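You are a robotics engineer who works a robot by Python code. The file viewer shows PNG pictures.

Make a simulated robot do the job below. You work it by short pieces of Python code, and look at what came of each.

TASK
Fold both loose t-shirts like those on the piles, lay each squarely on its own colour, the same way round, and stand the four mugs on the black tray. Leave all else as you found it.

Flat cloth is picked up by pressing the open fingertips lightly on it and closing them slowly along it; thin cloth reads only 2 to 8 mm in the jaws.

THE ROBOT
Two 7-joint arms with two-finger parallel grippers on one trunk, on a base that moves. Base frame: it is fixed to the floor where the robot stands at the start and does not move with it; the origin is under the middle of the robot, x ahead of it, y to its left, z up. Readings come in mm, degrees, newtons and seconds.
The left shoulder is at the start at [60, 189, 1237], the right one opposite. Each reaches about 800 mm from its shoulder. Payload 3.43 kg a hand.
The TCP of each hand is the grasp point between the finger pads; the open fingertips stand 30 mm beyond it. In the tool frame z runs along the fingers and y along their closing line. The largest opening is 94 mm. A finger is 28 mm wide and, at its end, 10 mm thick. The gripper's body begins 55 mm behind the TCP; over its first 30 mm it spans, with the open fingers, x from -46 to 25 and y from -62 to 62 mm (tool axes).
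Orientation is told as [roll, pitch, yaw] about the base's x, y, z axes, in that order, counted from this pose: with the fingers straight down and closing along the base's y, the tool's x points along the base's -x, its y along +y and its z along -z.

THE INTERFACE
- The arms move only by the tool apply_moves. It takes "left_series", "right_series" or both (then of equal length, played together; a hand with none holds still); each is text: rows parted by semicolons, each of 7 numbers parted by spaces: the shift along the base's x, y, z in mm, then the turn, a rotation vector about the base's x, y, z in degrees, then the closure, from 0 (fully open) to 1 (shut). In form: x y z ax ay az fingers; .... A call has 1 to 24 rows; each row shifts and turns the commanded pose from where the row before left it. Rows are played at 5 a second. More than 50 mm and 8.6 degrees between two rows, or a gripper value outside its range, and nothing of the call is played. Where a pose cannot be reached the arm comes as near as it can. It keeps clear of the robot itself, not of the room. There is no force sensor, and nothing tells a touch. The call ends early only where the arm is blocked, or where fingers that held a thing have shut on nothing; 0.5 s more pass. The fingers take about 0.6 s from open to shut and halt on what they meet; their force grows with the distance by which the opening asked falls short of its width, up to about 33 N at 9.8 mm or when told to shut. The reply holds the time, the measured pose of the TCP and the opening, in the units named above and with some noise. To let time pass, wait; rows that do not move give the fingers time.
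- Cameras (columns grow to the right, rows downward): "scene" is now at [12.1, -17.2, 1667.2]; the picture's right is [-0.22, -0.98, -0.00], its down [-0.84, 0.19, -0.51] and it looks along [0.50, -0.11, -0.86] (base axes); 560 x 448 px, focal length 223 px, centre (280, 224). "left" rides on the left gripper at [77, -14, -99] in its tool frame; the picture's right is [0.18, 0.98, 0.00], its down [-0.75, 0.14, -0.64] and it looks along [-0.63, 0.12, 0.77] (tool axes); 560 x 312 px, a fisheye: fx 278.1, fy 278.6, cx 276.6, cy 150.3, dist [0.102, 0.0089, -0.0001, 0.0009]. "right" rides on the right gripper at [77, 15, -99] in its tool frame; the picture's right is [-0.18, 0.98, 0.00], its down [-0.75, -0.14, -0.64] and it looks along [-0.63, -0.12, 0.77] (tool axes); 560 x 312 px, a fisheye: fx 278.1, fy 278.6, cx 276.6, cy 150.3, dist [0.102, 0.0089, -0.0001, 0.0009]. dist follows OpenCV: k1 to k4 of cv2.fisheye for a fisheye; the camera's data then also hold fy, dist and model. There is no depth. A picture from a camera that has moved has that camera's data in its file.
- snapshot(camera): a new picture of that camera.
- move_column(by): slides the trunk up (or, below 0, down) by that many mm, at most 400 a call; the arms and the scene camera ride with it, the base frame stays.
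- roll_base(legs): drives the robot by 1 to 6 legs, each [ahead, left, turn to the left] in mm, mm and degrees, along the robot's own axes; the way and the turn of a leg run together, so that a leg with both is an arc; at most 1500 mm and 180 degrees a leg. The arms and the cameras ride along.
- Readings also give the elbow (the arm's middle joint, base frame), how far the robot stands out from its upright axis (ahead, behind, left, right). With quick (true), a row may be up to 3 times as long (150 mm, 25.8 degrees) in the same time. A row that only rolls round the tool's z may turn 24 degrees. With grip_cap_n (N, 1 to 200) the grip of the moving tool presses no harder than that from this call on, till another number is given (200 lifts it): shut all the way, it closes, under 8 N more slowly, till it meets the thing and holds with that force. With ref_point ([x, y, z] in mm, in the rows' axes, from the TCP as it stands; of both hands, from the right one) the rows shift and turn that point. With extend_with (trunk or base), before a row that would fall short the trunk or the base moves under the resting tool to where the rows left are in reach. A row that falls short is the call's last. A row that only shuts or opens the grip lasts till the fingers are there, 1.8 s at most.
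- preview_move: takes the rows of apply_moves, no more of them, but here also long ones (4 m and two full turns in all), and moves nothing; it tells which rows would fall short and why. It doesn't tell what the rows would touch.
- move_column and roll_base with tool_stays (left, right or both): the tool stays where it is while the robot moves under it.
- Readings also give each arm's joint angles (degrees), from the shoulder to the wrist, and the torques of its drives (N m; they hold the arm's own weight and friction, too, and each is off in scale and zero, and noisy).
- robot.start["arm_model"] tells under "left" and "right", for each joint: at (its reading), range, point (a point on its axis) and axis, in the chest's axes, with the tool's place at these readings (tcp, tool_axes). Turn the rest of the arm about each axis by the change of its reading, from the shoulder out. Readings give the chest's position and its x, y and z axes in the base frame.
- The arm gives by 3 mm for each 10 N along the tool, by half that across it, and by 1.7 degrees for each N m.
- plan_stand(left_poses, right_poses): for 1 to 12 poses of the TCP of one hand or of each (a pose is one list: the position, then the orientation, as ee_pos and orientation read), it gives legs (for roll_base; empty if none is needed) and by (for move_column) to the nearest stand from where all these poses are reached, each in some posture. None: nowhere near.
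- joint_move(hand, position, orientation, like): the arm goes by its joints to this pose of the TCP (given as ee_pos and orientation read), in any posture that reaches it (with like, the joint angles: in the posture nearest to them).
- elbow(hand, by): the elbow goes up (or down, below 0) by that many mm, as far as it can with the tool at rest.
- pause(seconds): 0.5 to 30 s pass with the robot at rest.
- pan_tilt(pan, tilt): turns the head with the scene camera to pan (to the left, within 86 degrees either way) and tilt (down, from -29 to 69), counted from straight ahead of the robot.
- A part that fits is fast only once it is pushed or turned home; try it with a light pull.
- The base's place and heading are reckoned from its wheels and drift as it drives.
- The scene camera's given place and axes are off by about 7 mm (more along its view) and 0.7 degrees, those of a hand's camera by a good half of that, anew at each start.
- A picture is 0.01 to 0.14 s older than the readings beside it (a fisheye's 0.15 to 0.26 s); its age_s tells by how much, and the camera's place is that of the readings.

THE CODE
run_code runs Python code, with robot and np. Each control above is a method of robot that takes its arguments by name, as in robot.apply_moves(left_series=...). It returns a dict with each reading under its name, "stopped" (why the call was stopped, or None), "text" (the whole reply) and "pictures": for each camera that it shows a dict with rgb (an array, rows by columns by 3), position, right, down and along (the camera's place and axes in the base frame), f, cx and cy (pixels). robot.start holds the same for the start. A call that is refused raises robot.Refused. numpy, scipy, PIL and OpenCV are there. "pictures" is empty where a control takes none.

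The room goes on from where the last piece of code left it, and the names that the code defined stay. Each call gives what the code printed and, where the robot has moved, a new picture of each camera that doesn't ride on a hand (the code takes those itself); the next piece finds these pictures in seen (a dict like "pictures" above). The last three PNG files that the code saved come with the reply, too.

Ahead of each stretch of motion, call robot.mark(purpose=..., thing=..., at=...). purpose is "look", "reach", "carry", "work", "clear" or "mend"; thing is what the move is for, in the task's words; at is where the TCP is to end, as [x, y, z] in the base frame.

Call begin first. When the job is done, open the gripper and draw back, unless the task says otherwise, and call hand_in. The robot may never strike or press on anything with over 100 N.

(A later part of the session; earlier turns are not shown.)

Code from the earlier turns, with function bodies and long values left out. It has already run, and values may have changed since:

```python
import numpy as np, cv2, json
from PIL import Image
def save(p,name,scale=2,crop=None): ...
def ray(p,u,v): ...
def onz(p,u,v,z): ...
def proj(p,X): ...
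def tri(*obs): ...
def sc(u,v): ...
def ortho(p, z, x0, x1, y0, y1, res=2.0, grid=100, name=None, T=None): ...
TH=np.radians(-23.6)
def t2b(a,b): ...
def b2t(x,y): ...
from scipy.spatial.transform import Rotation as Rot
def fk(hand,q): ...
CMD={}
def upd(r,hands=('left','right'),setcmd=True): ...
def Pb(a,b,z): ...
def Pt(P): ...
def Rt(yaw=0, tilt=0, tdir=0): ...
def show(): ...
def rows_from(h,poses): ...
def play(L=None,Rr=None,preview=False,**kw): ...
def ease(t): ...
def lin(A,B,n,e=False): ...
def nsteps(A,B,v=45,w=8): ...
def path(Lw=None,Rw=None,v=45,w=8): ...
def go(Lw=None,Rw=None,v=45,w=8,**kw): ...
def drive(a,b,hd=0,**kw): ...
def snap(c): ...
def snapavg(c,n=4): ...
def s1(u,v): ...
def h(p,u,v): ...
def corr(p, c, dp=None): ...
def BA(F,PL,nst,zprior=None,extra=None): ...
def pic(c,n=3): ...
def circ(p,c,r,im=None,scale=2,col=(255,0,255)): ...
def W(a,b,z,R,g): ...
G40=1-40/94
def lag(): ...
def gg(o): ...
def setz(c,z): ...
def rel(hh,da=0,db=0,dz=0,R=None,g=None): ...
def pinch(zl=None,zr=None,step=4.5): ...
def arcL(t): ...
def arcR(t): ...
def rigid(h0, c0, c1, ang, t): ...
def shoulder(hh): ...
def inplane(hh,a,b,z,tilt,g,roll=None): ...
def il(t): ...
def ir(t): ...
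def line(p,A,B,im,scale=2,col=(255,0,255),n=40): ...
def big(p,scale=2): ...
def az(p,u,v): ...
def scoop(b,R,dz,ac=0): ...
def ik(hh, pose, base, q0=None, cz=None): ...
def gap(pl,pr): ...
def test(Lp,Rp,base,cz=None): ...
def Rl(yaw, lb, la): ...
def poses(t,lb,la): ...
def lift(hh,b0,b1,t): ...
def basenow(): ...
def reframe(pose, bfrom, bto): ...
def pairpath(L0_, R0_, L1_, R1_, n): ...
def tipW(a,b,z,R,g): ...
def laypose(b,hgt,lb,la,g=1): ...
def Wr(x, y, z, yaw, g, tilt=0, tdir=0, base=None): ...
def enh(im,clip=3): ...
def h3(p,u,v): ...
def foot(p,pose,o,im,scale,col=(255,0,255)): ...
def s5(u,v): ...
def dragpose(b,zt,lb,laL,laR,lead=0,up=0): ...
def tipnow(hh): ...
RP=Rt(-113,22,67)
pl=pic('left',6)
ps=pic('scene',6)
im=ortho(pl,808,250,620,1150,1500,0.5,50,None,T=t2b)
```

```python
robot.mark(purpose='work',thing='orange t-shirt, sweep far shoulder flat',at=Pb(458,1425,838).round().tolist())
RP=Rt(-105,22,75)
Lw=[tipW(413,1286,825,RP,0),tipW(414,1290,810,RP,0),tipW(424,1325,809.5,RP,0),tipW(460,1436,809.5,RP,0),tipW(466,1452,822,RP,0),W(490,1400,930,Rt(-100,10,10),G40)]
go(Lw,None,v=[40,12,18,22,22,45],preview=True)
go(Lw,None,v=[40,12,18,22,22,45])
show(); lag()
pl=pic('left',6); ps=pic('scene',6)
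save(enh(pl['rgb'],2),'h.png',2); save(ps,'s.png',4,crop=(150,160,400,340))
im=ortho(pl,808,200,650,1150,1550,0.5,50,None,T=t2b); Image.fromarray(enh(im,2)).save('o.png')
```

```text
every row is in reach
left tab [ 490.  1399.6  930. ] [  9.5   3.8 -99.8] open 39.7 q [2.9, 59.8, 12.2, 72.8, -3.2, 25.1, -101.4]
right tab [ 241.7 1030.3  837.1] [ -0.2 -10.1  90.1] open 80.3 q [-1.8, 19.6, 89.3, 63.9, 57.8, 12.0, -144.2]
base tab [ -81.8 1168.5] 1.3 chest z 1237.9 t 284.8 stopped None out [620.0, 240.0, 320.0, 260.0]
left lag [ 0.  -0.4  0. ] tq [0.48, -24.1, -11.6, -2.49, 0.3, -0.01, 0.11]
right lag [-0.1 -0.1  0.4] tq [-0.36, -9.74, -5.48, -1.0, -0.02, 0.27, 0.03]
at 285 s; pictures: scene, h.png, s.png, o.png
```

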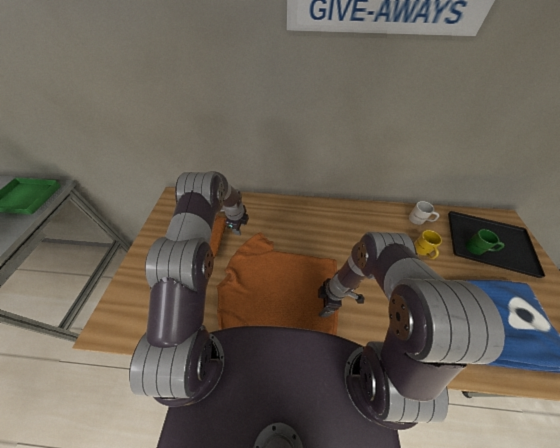

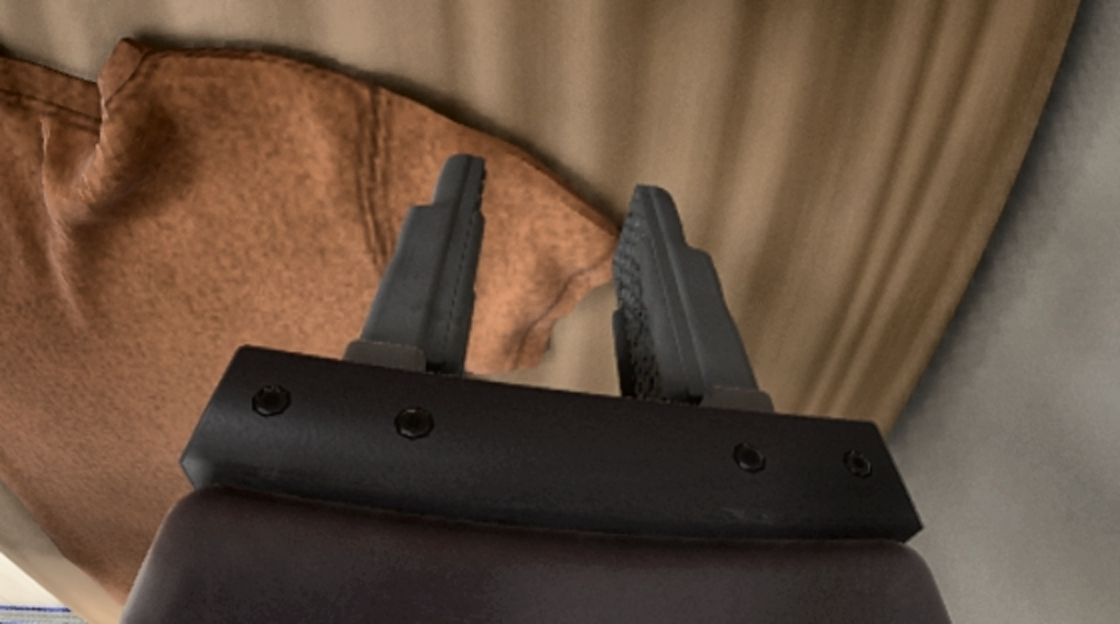

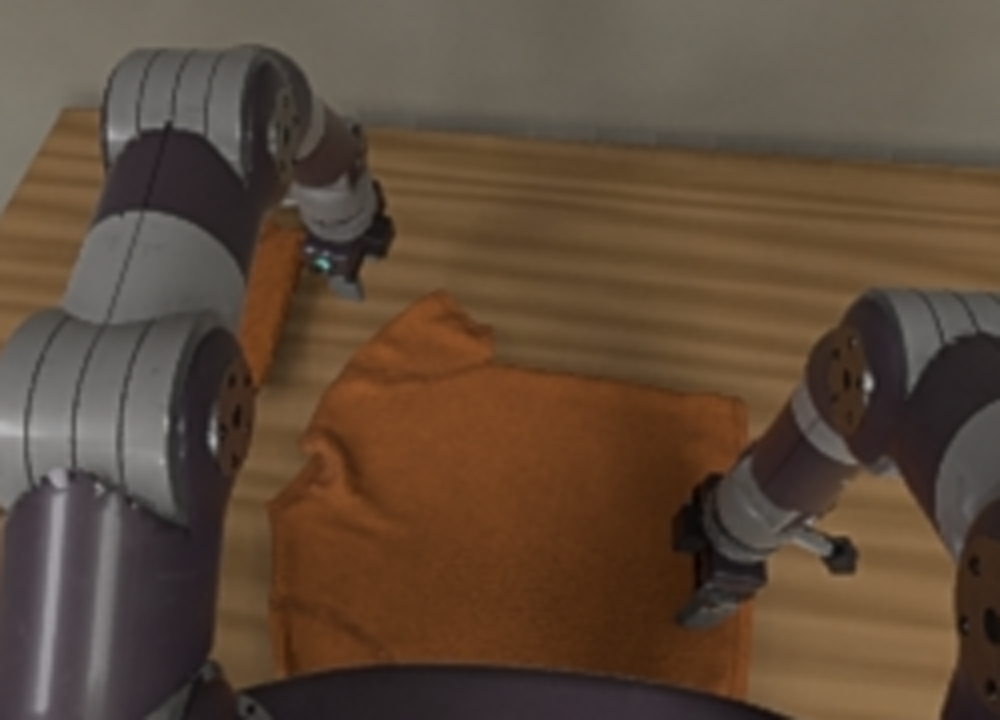

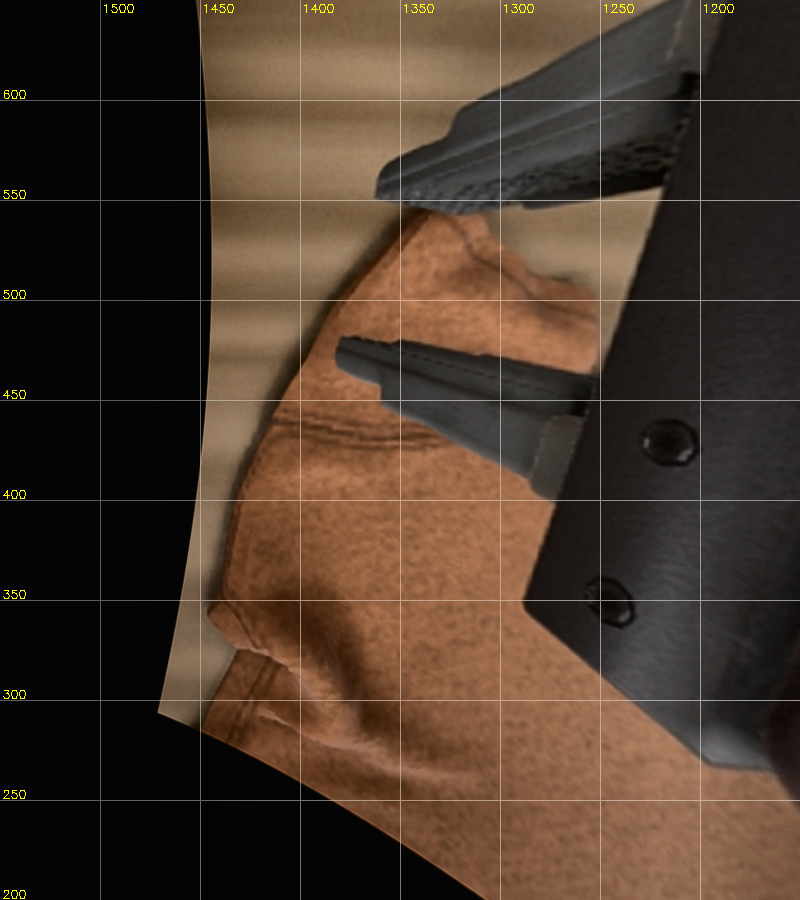

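```python
robot.mark(purpose='reach',thing='orange t-shirt, far sleeve and far hem corner',at=Pb(506,1327,831).round().tolist())
RL=Rt(-94); RR=Rt(86,3.5,176)
Lw=[W(494,1380,915,Rt(-98,7,10),G40),W(505,1329,872,RL,G40)]
Rw=[rel('right',15,-3,30,g=gg(70)),W(410,998,878,RR,gg(32))]
go(Lw,Rw,v=[30,45],preview=True)
go(Lw,Rw,v=[30,45])
show()
pl=pic('left',6); pr=pic('right',6); ps=pic('scene',6)
Image.fromarray(np.vstack([enh(big(pl),2),enh(big(pr),2)])).save('h.png')
i1=ortho(pl,804,380,620,1200,1420,0.4,20,None,T=t2b); i2=ortho(pr,807,260,500,920,1140,0.4,20,None,T=t2b)
Image.fromarray(np.hstack([i1,i2])).save('o.png')
im=ortho(ps,806,50,650,900,1550,0.8,50,None,T=t2b); Image.fromarray(enh(im,2)).save('s.png')
```

```text
every row is in reach
left tab [ 504.5 1328.4  871.3] [  0.1  -0.1 -94. ] open 39.7 q [-4.3, 79.9, 4.3, 51.6, 0.2, 44.0, -91.0]
right tab [411.8 998.  877.2] [ 3.7 -0.1 86.1] open 32.3 q [-0.9, 57.6, 23.7, 73.4, 1.0, 28.9, -84.9]
base tab [ -81.8 1168.5] 1.3 chest z 1237.7 t 287.1 stopped None out [640.0, 240.0, 260.0, 280.0]
at 287 s; pictures: scene, h.png, o.png, s.png
```

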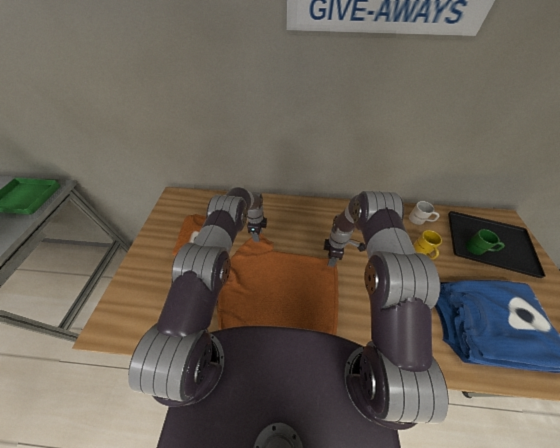

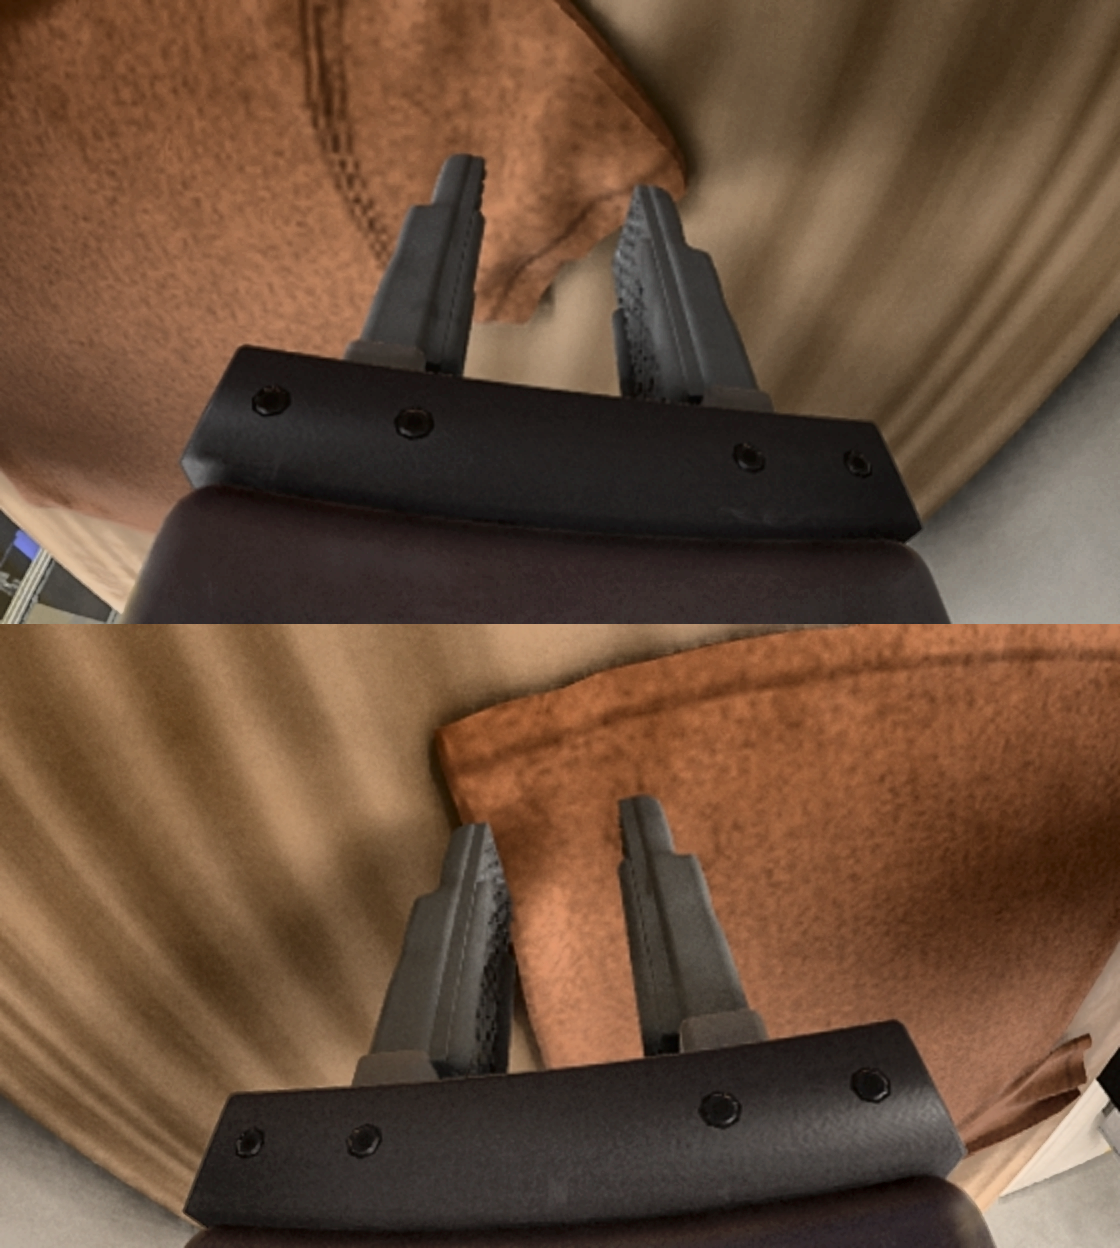

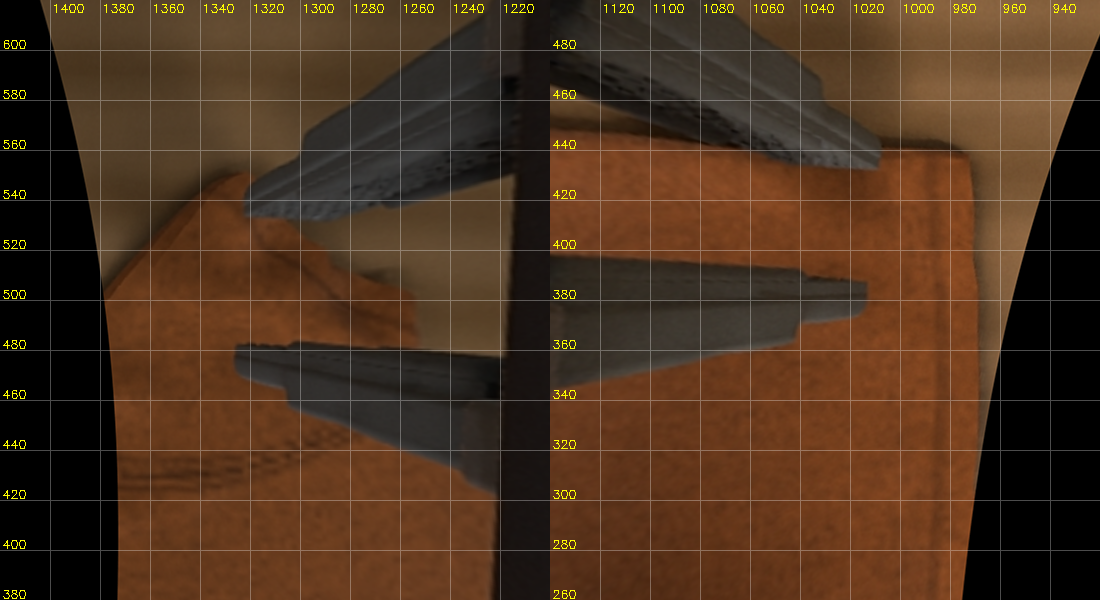

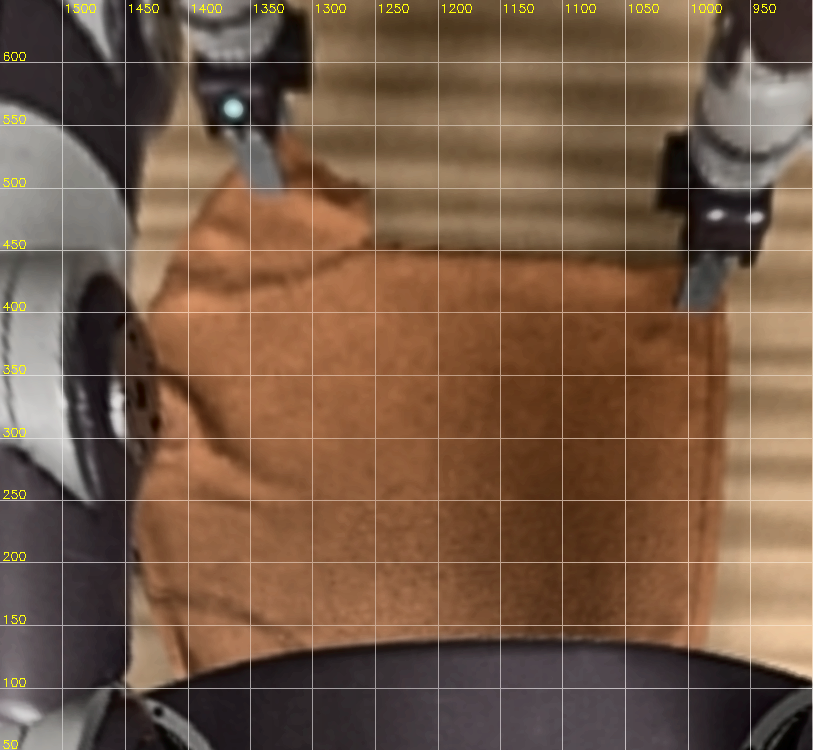

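```python
RR=Rt(86,2.8,176)
Lw=[W(507,1328,842,RL,G40),W(507,1328,831,RL,G40)]
Rw=[W(425,996,845,RR,gg(32)),W(425.5,996,833,RR,gg(32))]
go(Lw,Rw,v=[30,6])
lag()
pr=pic('right',4); pl=pic('left',4)
Image.fromarray(np.vstack([enh(big(pl),2),enh(big(pr),2)])).save('h0.png')
```

```text
left lag [ 0.1 -0.9  2.7] tq [1.31, -21.4, -9.18, -1.77, 0.08, 0.1, 0.09]
right lag [ 1.1 -0.5  3.1] tq [0.44, -13.63, -6.25, -2.34, -0.11, 0.11, 0.02]
at 288 s; pictures: scene, h0.png
```

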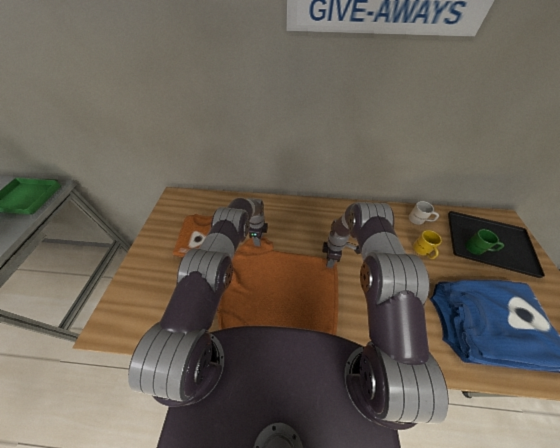

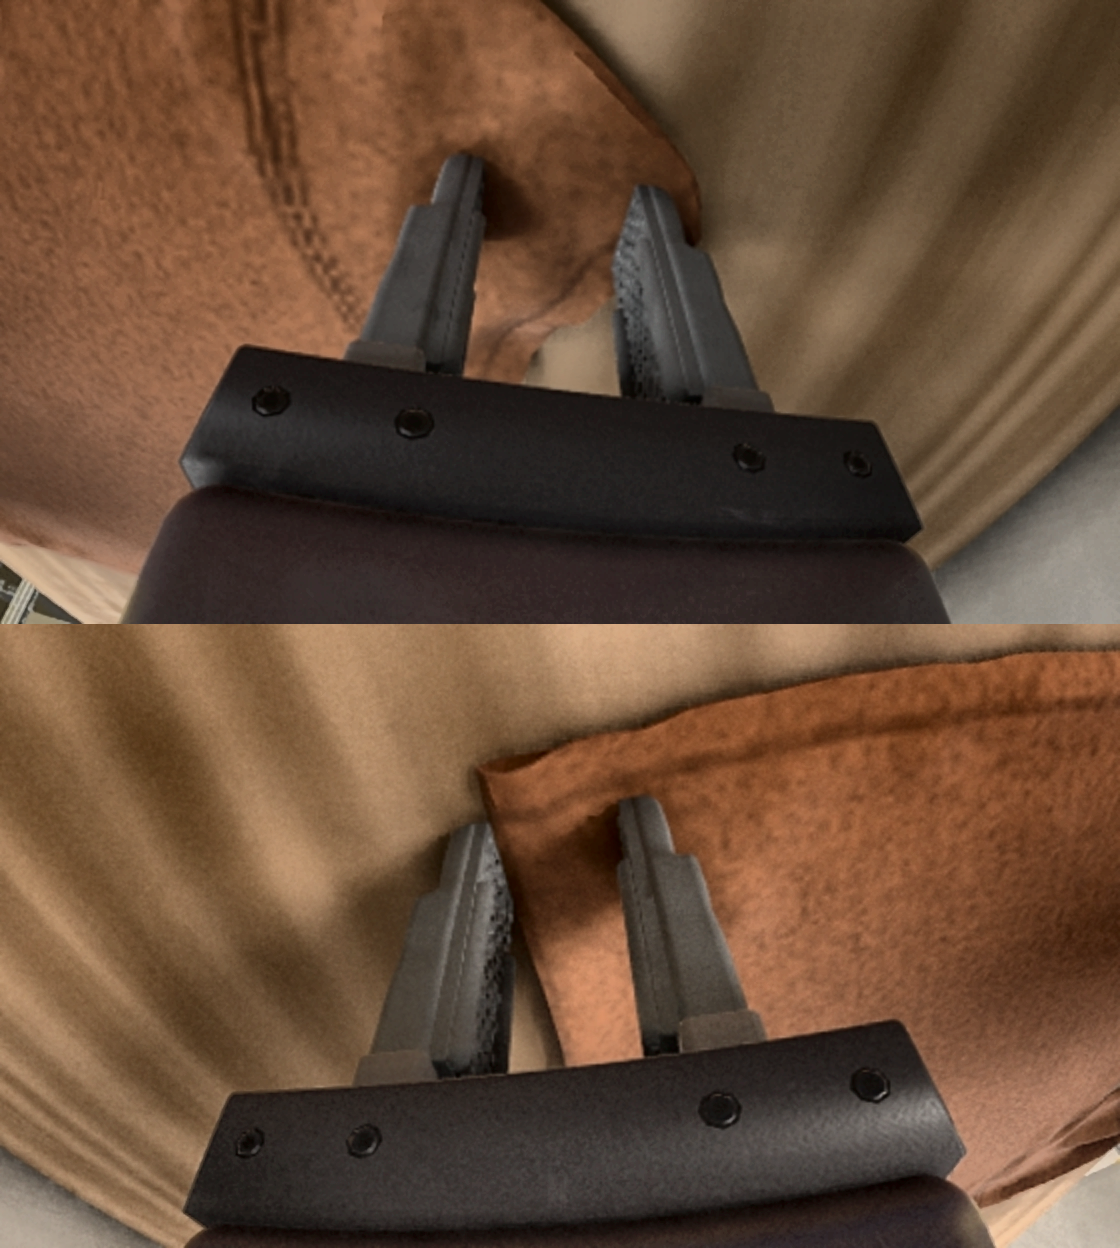

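```python
robot.mark(purpose='work',thing='orange t-shirt, pinch far side',at=Pb(507,1328,831).round().tolist())
pinch(831.3,833.8,step=4.5)
show(); lag()
pl=pic('left',6); pr=pic('right',6); ps=pic('scene',6)
Image.fromarray(np.vstack([enh(big(pl),2),enh(big(pr),2)])).save('h.png')
im=ortho(ps,806,50,650,900,1550,0.8,50,None,T=t2b); Image.fromarray(enh(im,2)).save('s.png')
```

```text
left tab [ 508.1 1327.6  833.7] [  0.    0.  -94.1] open 4.2 q [-4.4, 90.0, 1.4, 41.8, 0.0, 46.7, -90.8]
right tab [427.2 995.3 836.3] [ 2.6 -0.1 86.1] open 5.1 q [-0.6, 67.1, 21.7, 64.8, 0.7, 28.9, -85.1]
base tab [ -81.8 1168.5] 1.3 chest z 1237.8 t 300.9 stopped None out [640.0, 240.0, 260.0, 280.0]
left lag [ 1.1 -0.4  2.4] tq [0.83, -20.77, -8.28, -1.28, 0.15, 0.01, 0.13]
right lag [ 1.7 -0.7  2.5] tq [-0.18, -14.83, -6.68, -2.39, -0.1, -0.3, 0.08]
at 301 s; pictures: scene, h.png, s.png
```

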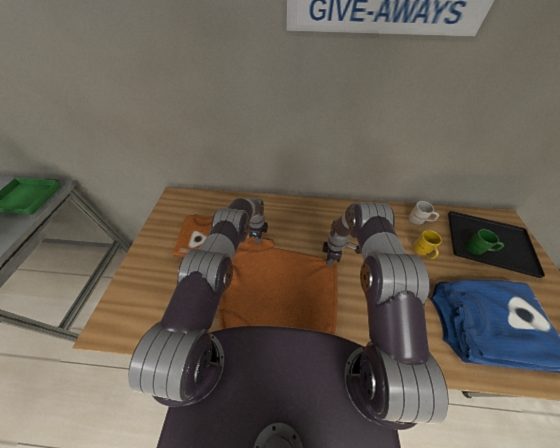

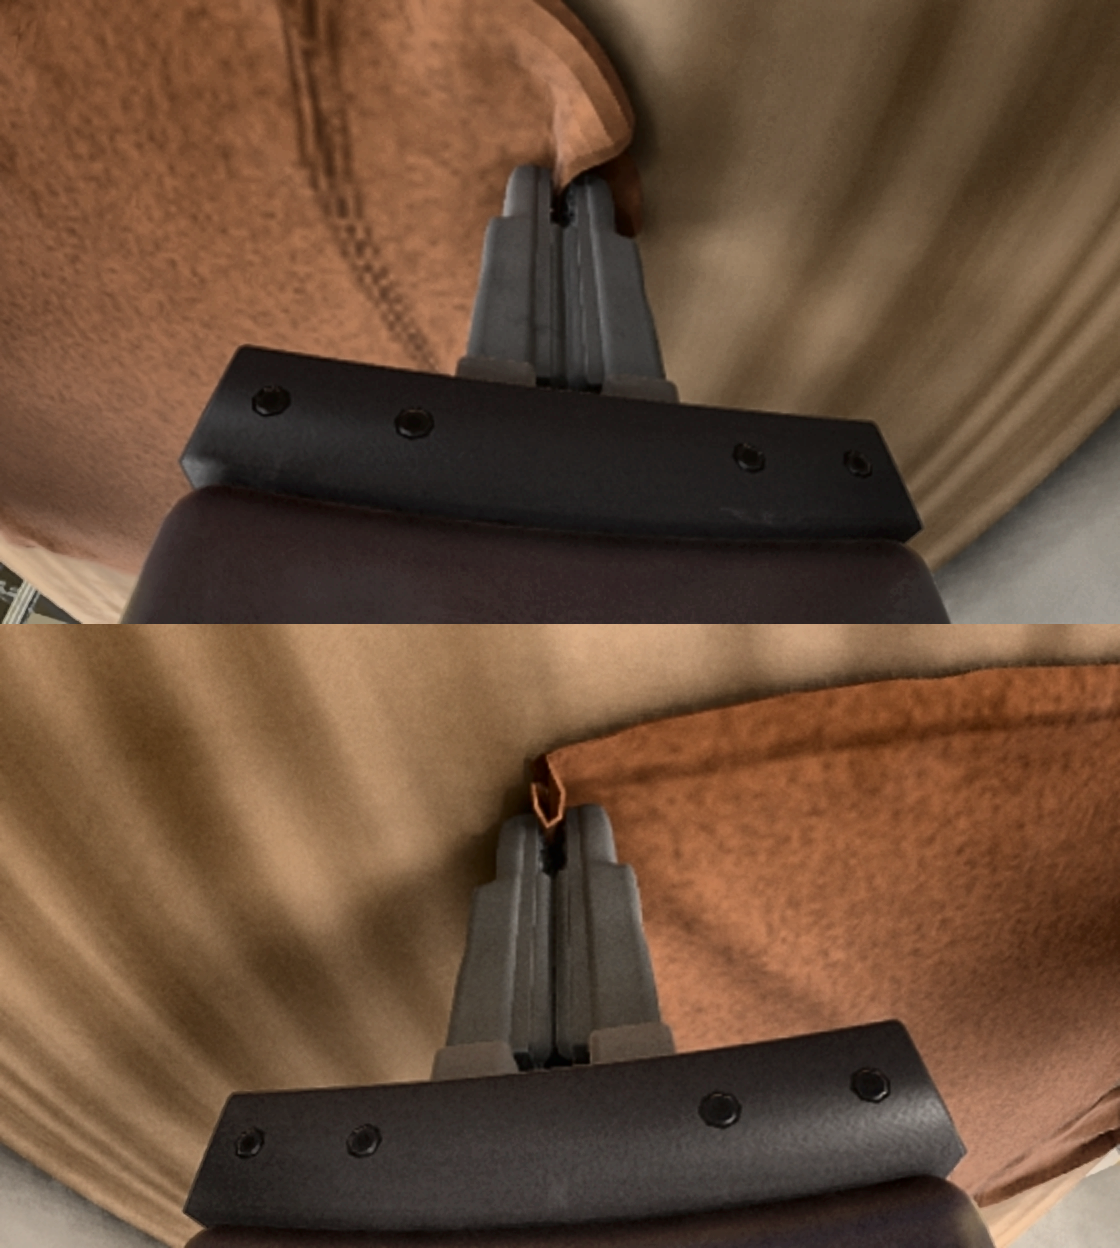

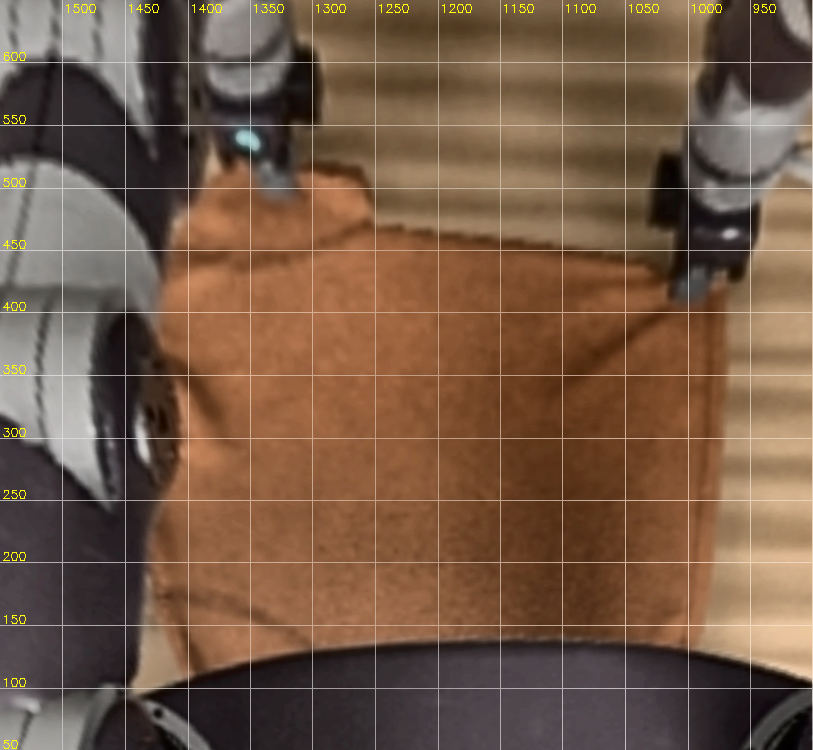

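```python
robot.mark(purpose='work',thing='orange t-shirt, fold far side in',at=Pb(297,1337,847).round().tolist())
def tripath(p0,p1,Rr_,z0,zend,R,ts):
    out=[]
    for t in ts:
        x=p0+(p1-p0)*t
        if t<=0.5: hgt=(Rr_+3)*np.sin(np.pi*t)**1.15*0.6+0.4*(Rr_+3)*2*t
        else: hgt=(Rr_+3)+((zend-z0)-(Rr_+3))*(2*t-1)**1.15
        out.append(W(x[0],x[1],z0+hgt,R,1))
    return out
ts=np.linspace(0,1,15)[1:]
L=tripath(np.array([507,1328.]),np.array([298,1339.]),104,833,847,RL,ts)
R_=tripath(np.array([425.5,996.]),np.array([349,997.]),40,836,848,Rt(86),ts)
for l,r_ in zip(L,R_): print(Pt(l[0]).round(),Pt(r_[0]).round())
play(L,R_,preview=True)
play(L[:7],R_[:7])
show()
pl=pic('left',4); pr=pic('right',4); ps=pic('scene',6)
Image.fromarray(np.vstack([enh(big(pl),2),enh(big(pr),2)])).save('h.png')
im=ortho(ps,806,50,650,900,1550,0.8,50,None,T=t2b); Image.fromarray(enh(im,2)).save('s.png')
```

```text
[ 492. 1329.  851.] [420. 996. 843.]
[ 477. 1330.  870.] [415. 996. 851.]
[ 462. 1330.  889.] [409. 996. 858.]
[ 447. 1331.  906.] [404. 996. 865.]
[ 432. 1332.  921.] [398. 996. 871.]
[ 417. 1333.  932.] [393. 996. 876.]
[ 402. 1334.  940.] [387. 997. 879.]
[ 388. 1334.  930.] [382. 997. 876.]
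[ 373. 1335.  918.] [376. 997. 872.]
[ 358. 1336.  905.] [371. 997. 867.]
[ 343. 1337.  891.] [365. 997. 863.]
[ 328. 1337.  877.] [360. 997. 858.]
[ 313. 1338.  862.] [354. 997. 853.]
[ 298. 1339.  847.] [349. 997. 848.]
every row is in reach
left tab [ 401.7 1333.3  939.1] [ -0.1   0.  -94.1] open 4.0 q [-4.5, 48.4, 19.0, 86.3, 0.1, 26.3, -90.9]
right tab [387.6 996.  877.8] [ 0.1 -0.2 86.2] open 3.4 q [-0.9, 51.6, 28.8, 80.6, 0.5, 18.9, -84.5]
base tab [ -81.8 1168.5] 1.3 chest z 1237.9 t 302.8 stopped None out [540.0, 240.0, 260.0, 280.0]
at 303 s; pictures: scene, h.png, s.png
```

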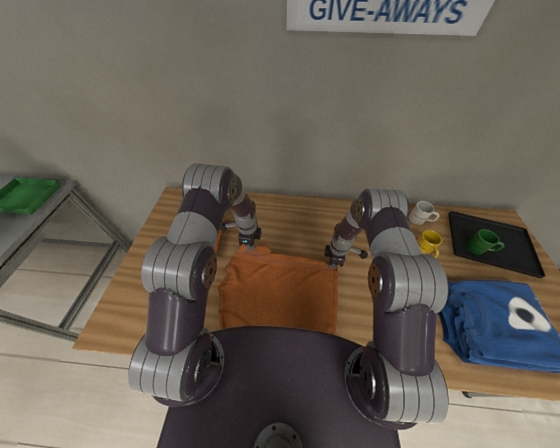

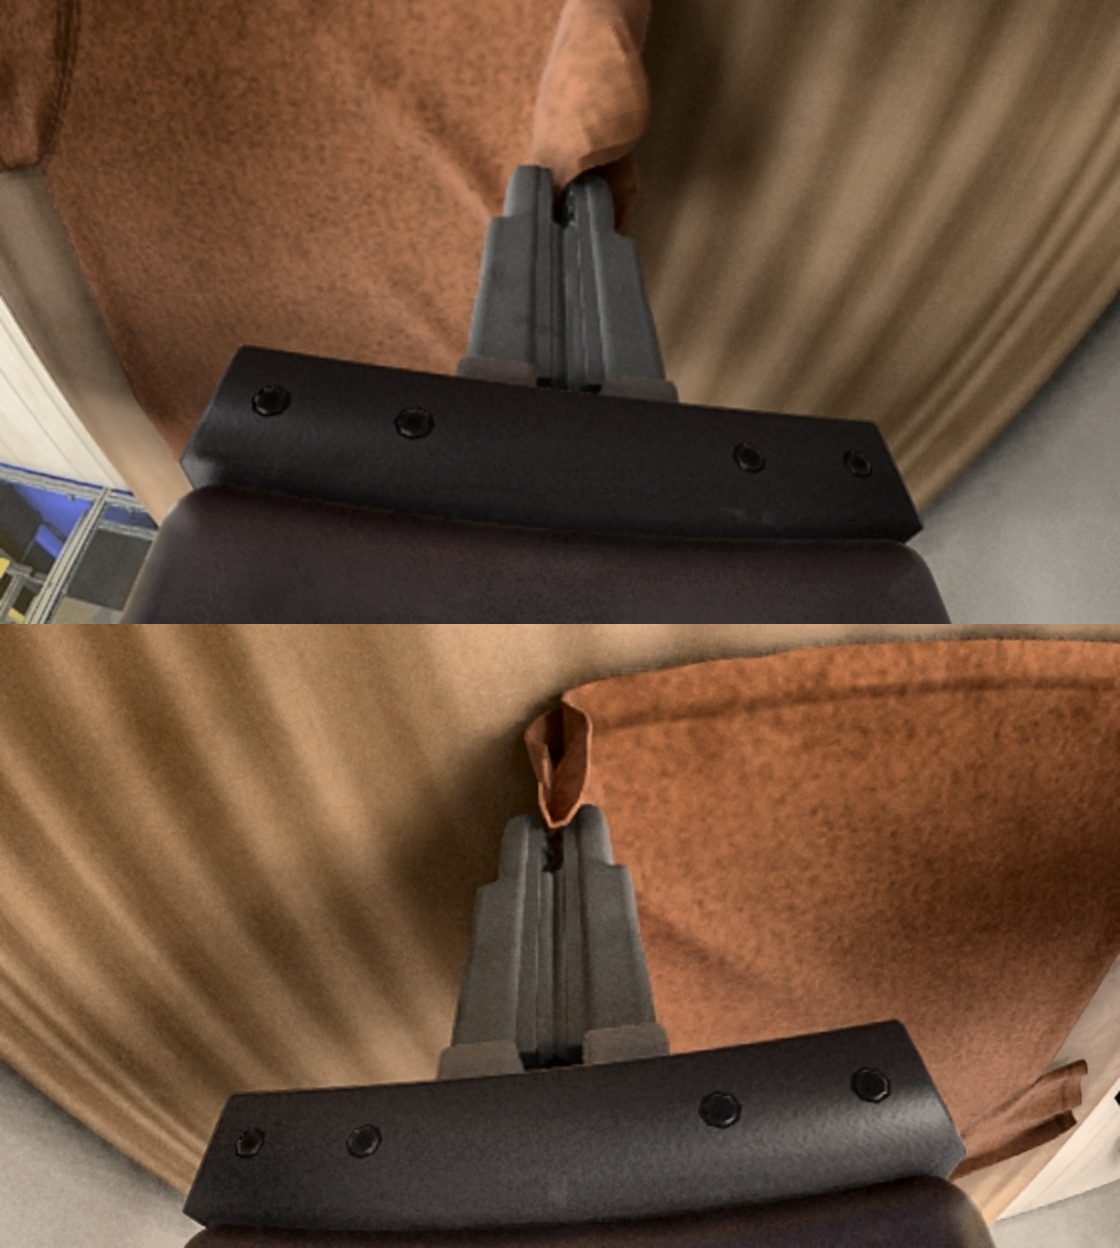

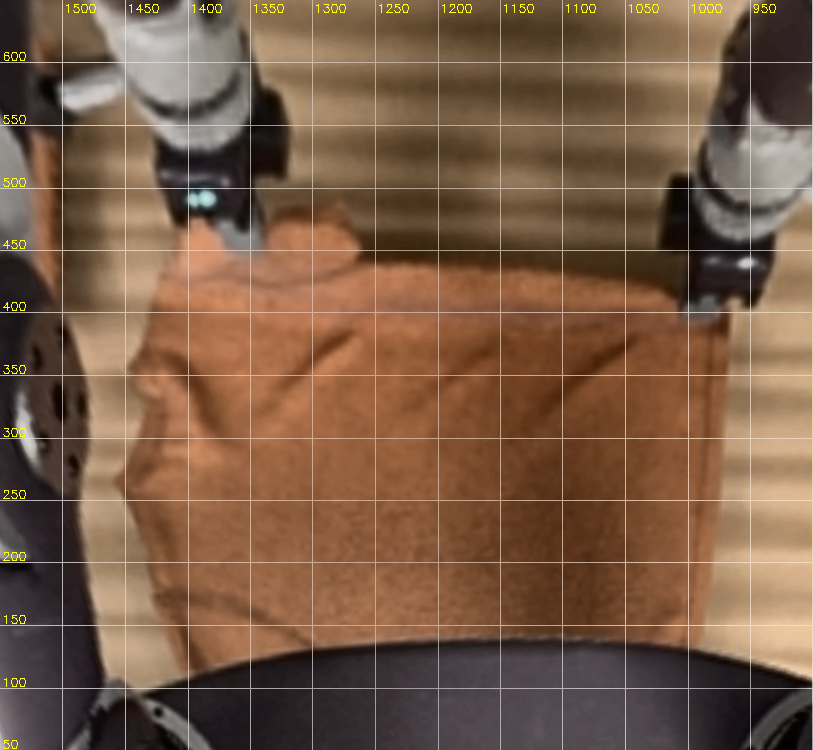

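```python
play(L[7:],R_[7:])
show()
pl=pic('left',4); pr=pic('right',4); ps=pic('scene',6)
Image.fromarray(np.vstack([enh(big(pl),2),enh(big(pr),2)])).save('h.png')
im=ortho(ps,810,50,650,900,1550,0.8,50,None,T=t2b); Image.fromarray(enh(im,2)).save('s.png')
```

```text
left tab [ 296.9 1338.6  846.3] [ -0.2  -0.1 -94.2] open 4.0 q [-4.6, 50.7, 32.9, 95.1, 3.4, 1.4, -94.2]
right tab [349.6 995.7 847. ] [ 0.  -0.2 86.2] open 3.4 q [-1.1, 52.1, 33.6, 83.9, 1.3, 10.3, -85.2]
base tab [ -81.7 1168.5] 1.3 chest z 1237.9 t 305.0 stopped None out [480.0, 240.0, 270.0, 280.0]
at 305 s; pictures: scene, h.png, s.png
```

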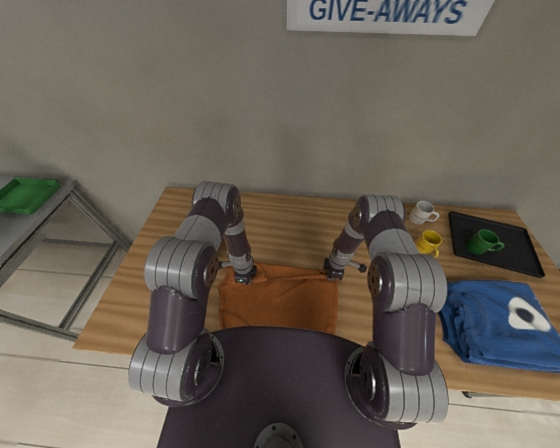

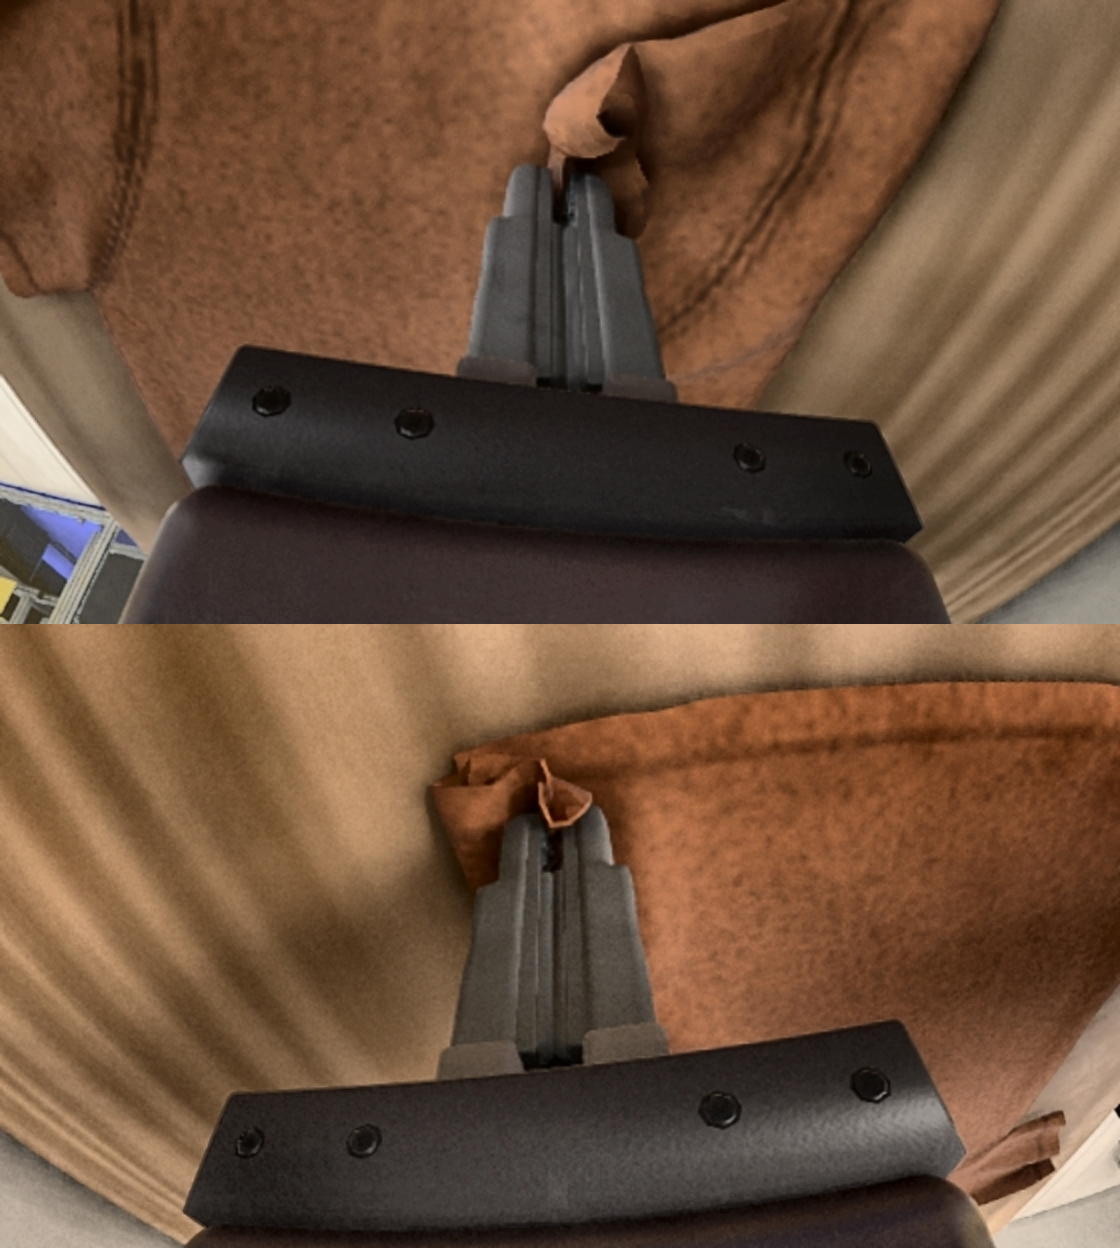

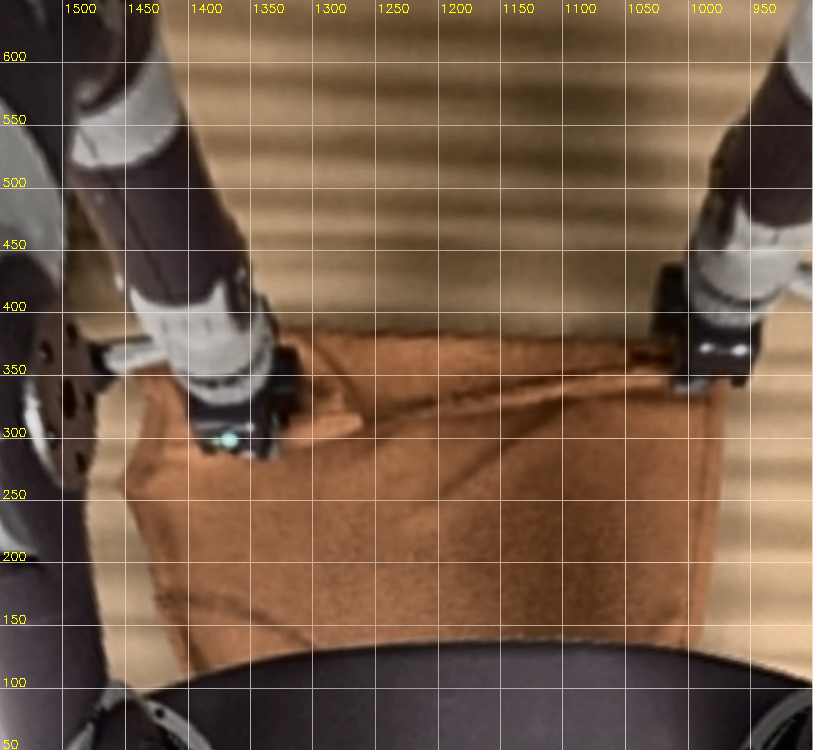

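```python
i1=ortho(pl,808,40,460,1100,1400,0.6,20,None,T=t2b); i2=ortho(pr,810,40,460,940,1240,0.6,20,None,T=t2b)
Image.fromarray(np.hstack([i1,i2])).save('o.png')
```

```text
at 305 s; pictures: o.png
```

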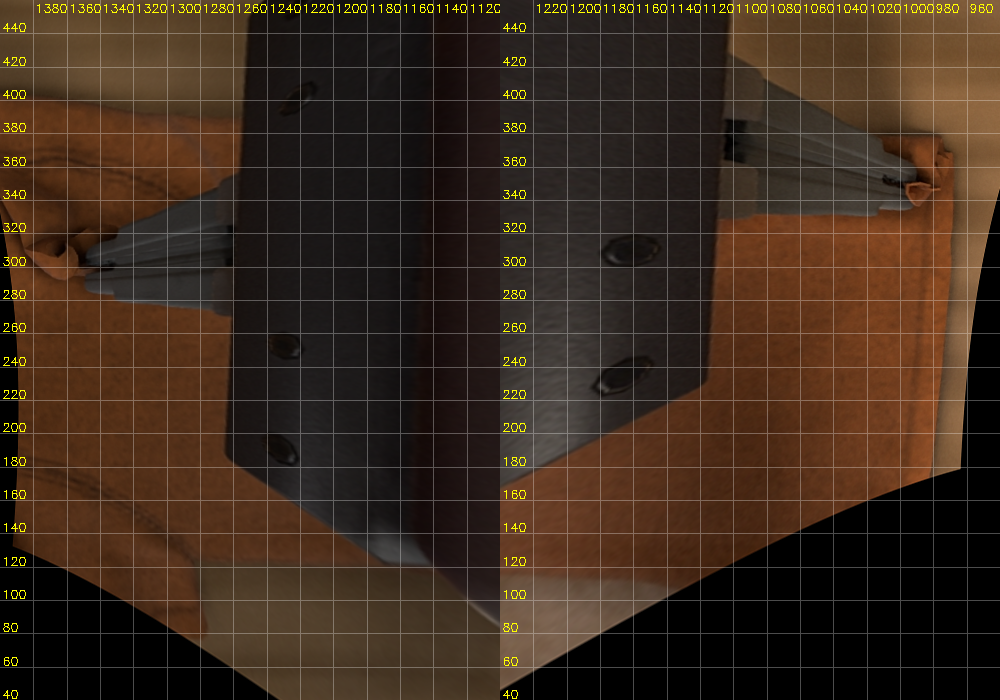

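```python
robot.mark(purpose='work',thing='orange t-shirt, smooth the folded far side',at=Pb(225,1335,843).round().tolist())
RR0=Rt(86)
Lw=[W(296,1339,849,RL,gg(30)),W(298,1337,849,RL,gg(72)),W(299,1336,842.5,RL,gg(72)),W(262,1336,842,RL,gg(72)),W(222,1336,843,RL,gg(72)),W(205,1345,890,RL,G40)]
Rw=[W(346,997,847,RR0,gg(16)),W(343,997,846,RR0,gg(30)),W(338,997,844.5,RR0,gg(30)),W(320,997,844,RR0,gg(30)),W(298,997,844,RR0,gg(30)),W(280,997,890,RR0,gg(32))]
go(Lw,Rw,v=[30,30,10,15,15,30])
show()
pl=pic('left',4); pr=pic('right',4); ps=pic('scene',8)
Image.fromarray(np.vstack([enh(big(pl),2),enh(big(pr),2)])).save('h.png')
im=ortho(ps,810,50,650,900,1550,0.8,50,None,T=t2b); Image.fromarray(enh(im,2)).save('s.png')
i1=ortho(pl,806,0,460,1150,1450,0.6,20,None,T=t2b); i2=ortho(pr,809,0,460,940,1240,0.6,20,None,T=t2b)
Image.fromarray(np.hstack([i1,i2])).save('o.png')
```

```text
left tab [ 203.6 1343.8  889.1] [  0.3  -0.1 -94.2] open 40.3 q [-4.6, 35.5, 42.3, 114.4, -0.5, -12.6, -90.2]
right tab [280.1 996.3 889.2] [ 0.  -0.3 86.2] open 30.2 q [-1.6, 33.6, 46.6, 96.4, 4.6, 3.2, -87.9]
base tab [ -81.8 1168.5] 1.3 chest z 1237.9 t 307.7 stopped None out [410.0, 240.0, 280.0, 280.0]
at 308 s; pictures: scene, h.png, s.png, o.png
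```

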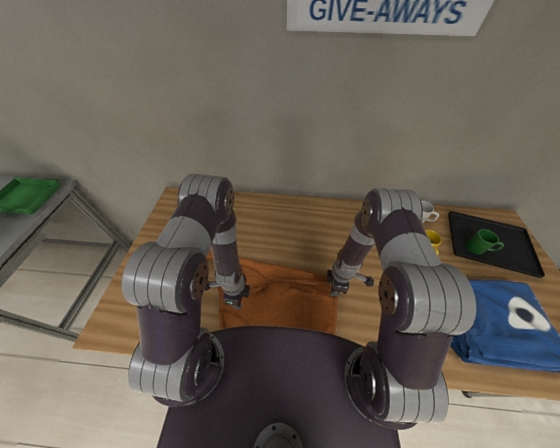

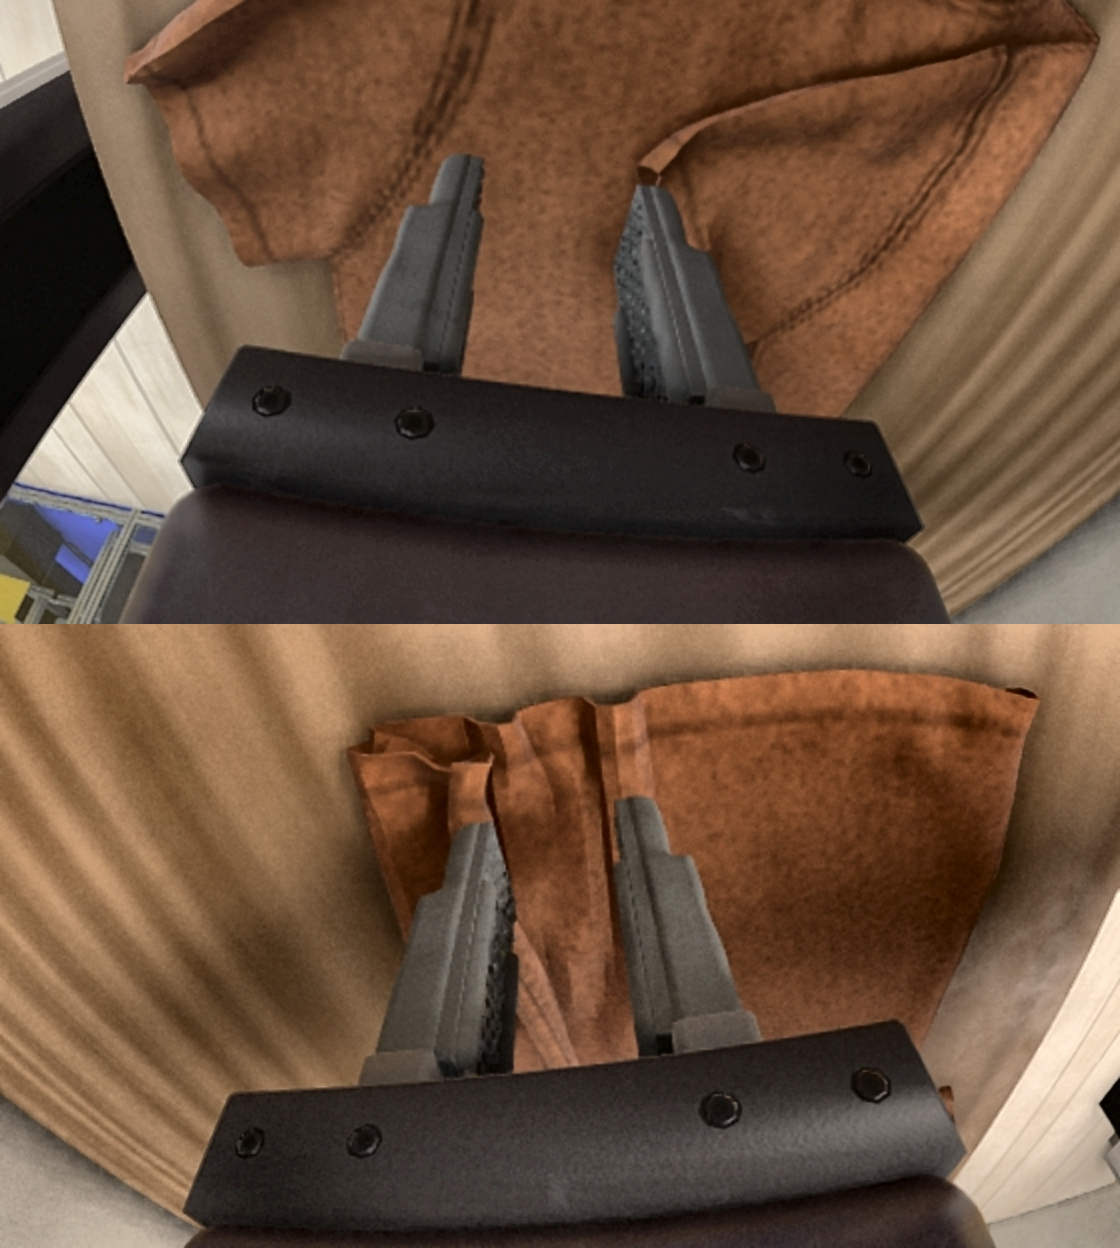

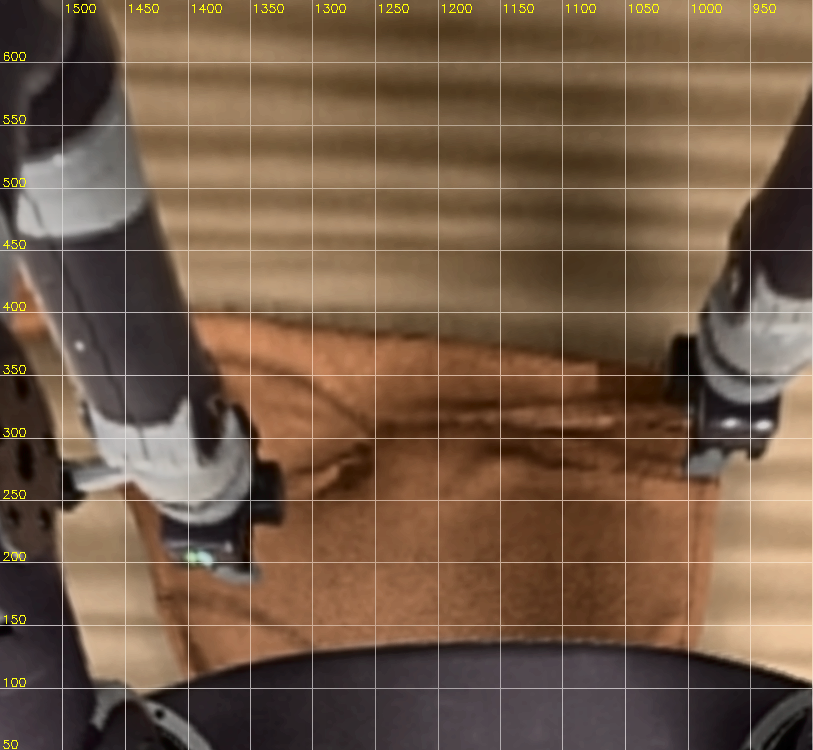

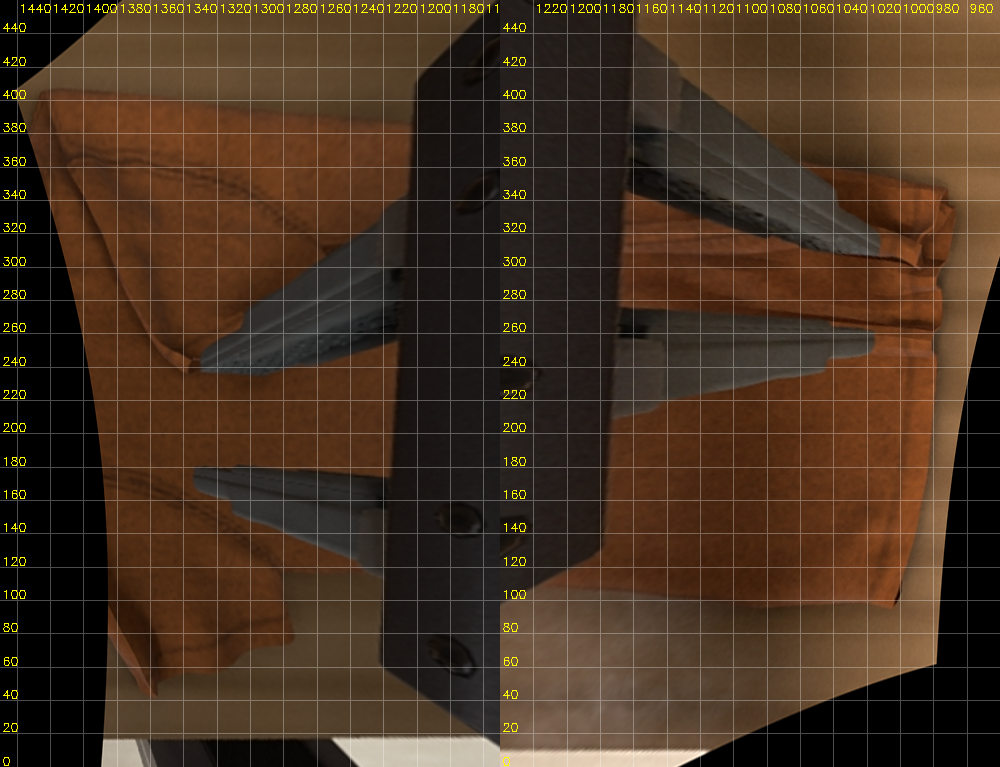

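```python
pr=pic('right',12); ps=pic('scene',14)
save(enh(pr['rgb'],3),'h.png',6,crop=(160,20,350,230))
save(enh(ps['rgb'],3),'s.png',9,crop=(215,250,345,330))
```

```text
at 308 s; pictures: h.png, s.png
```

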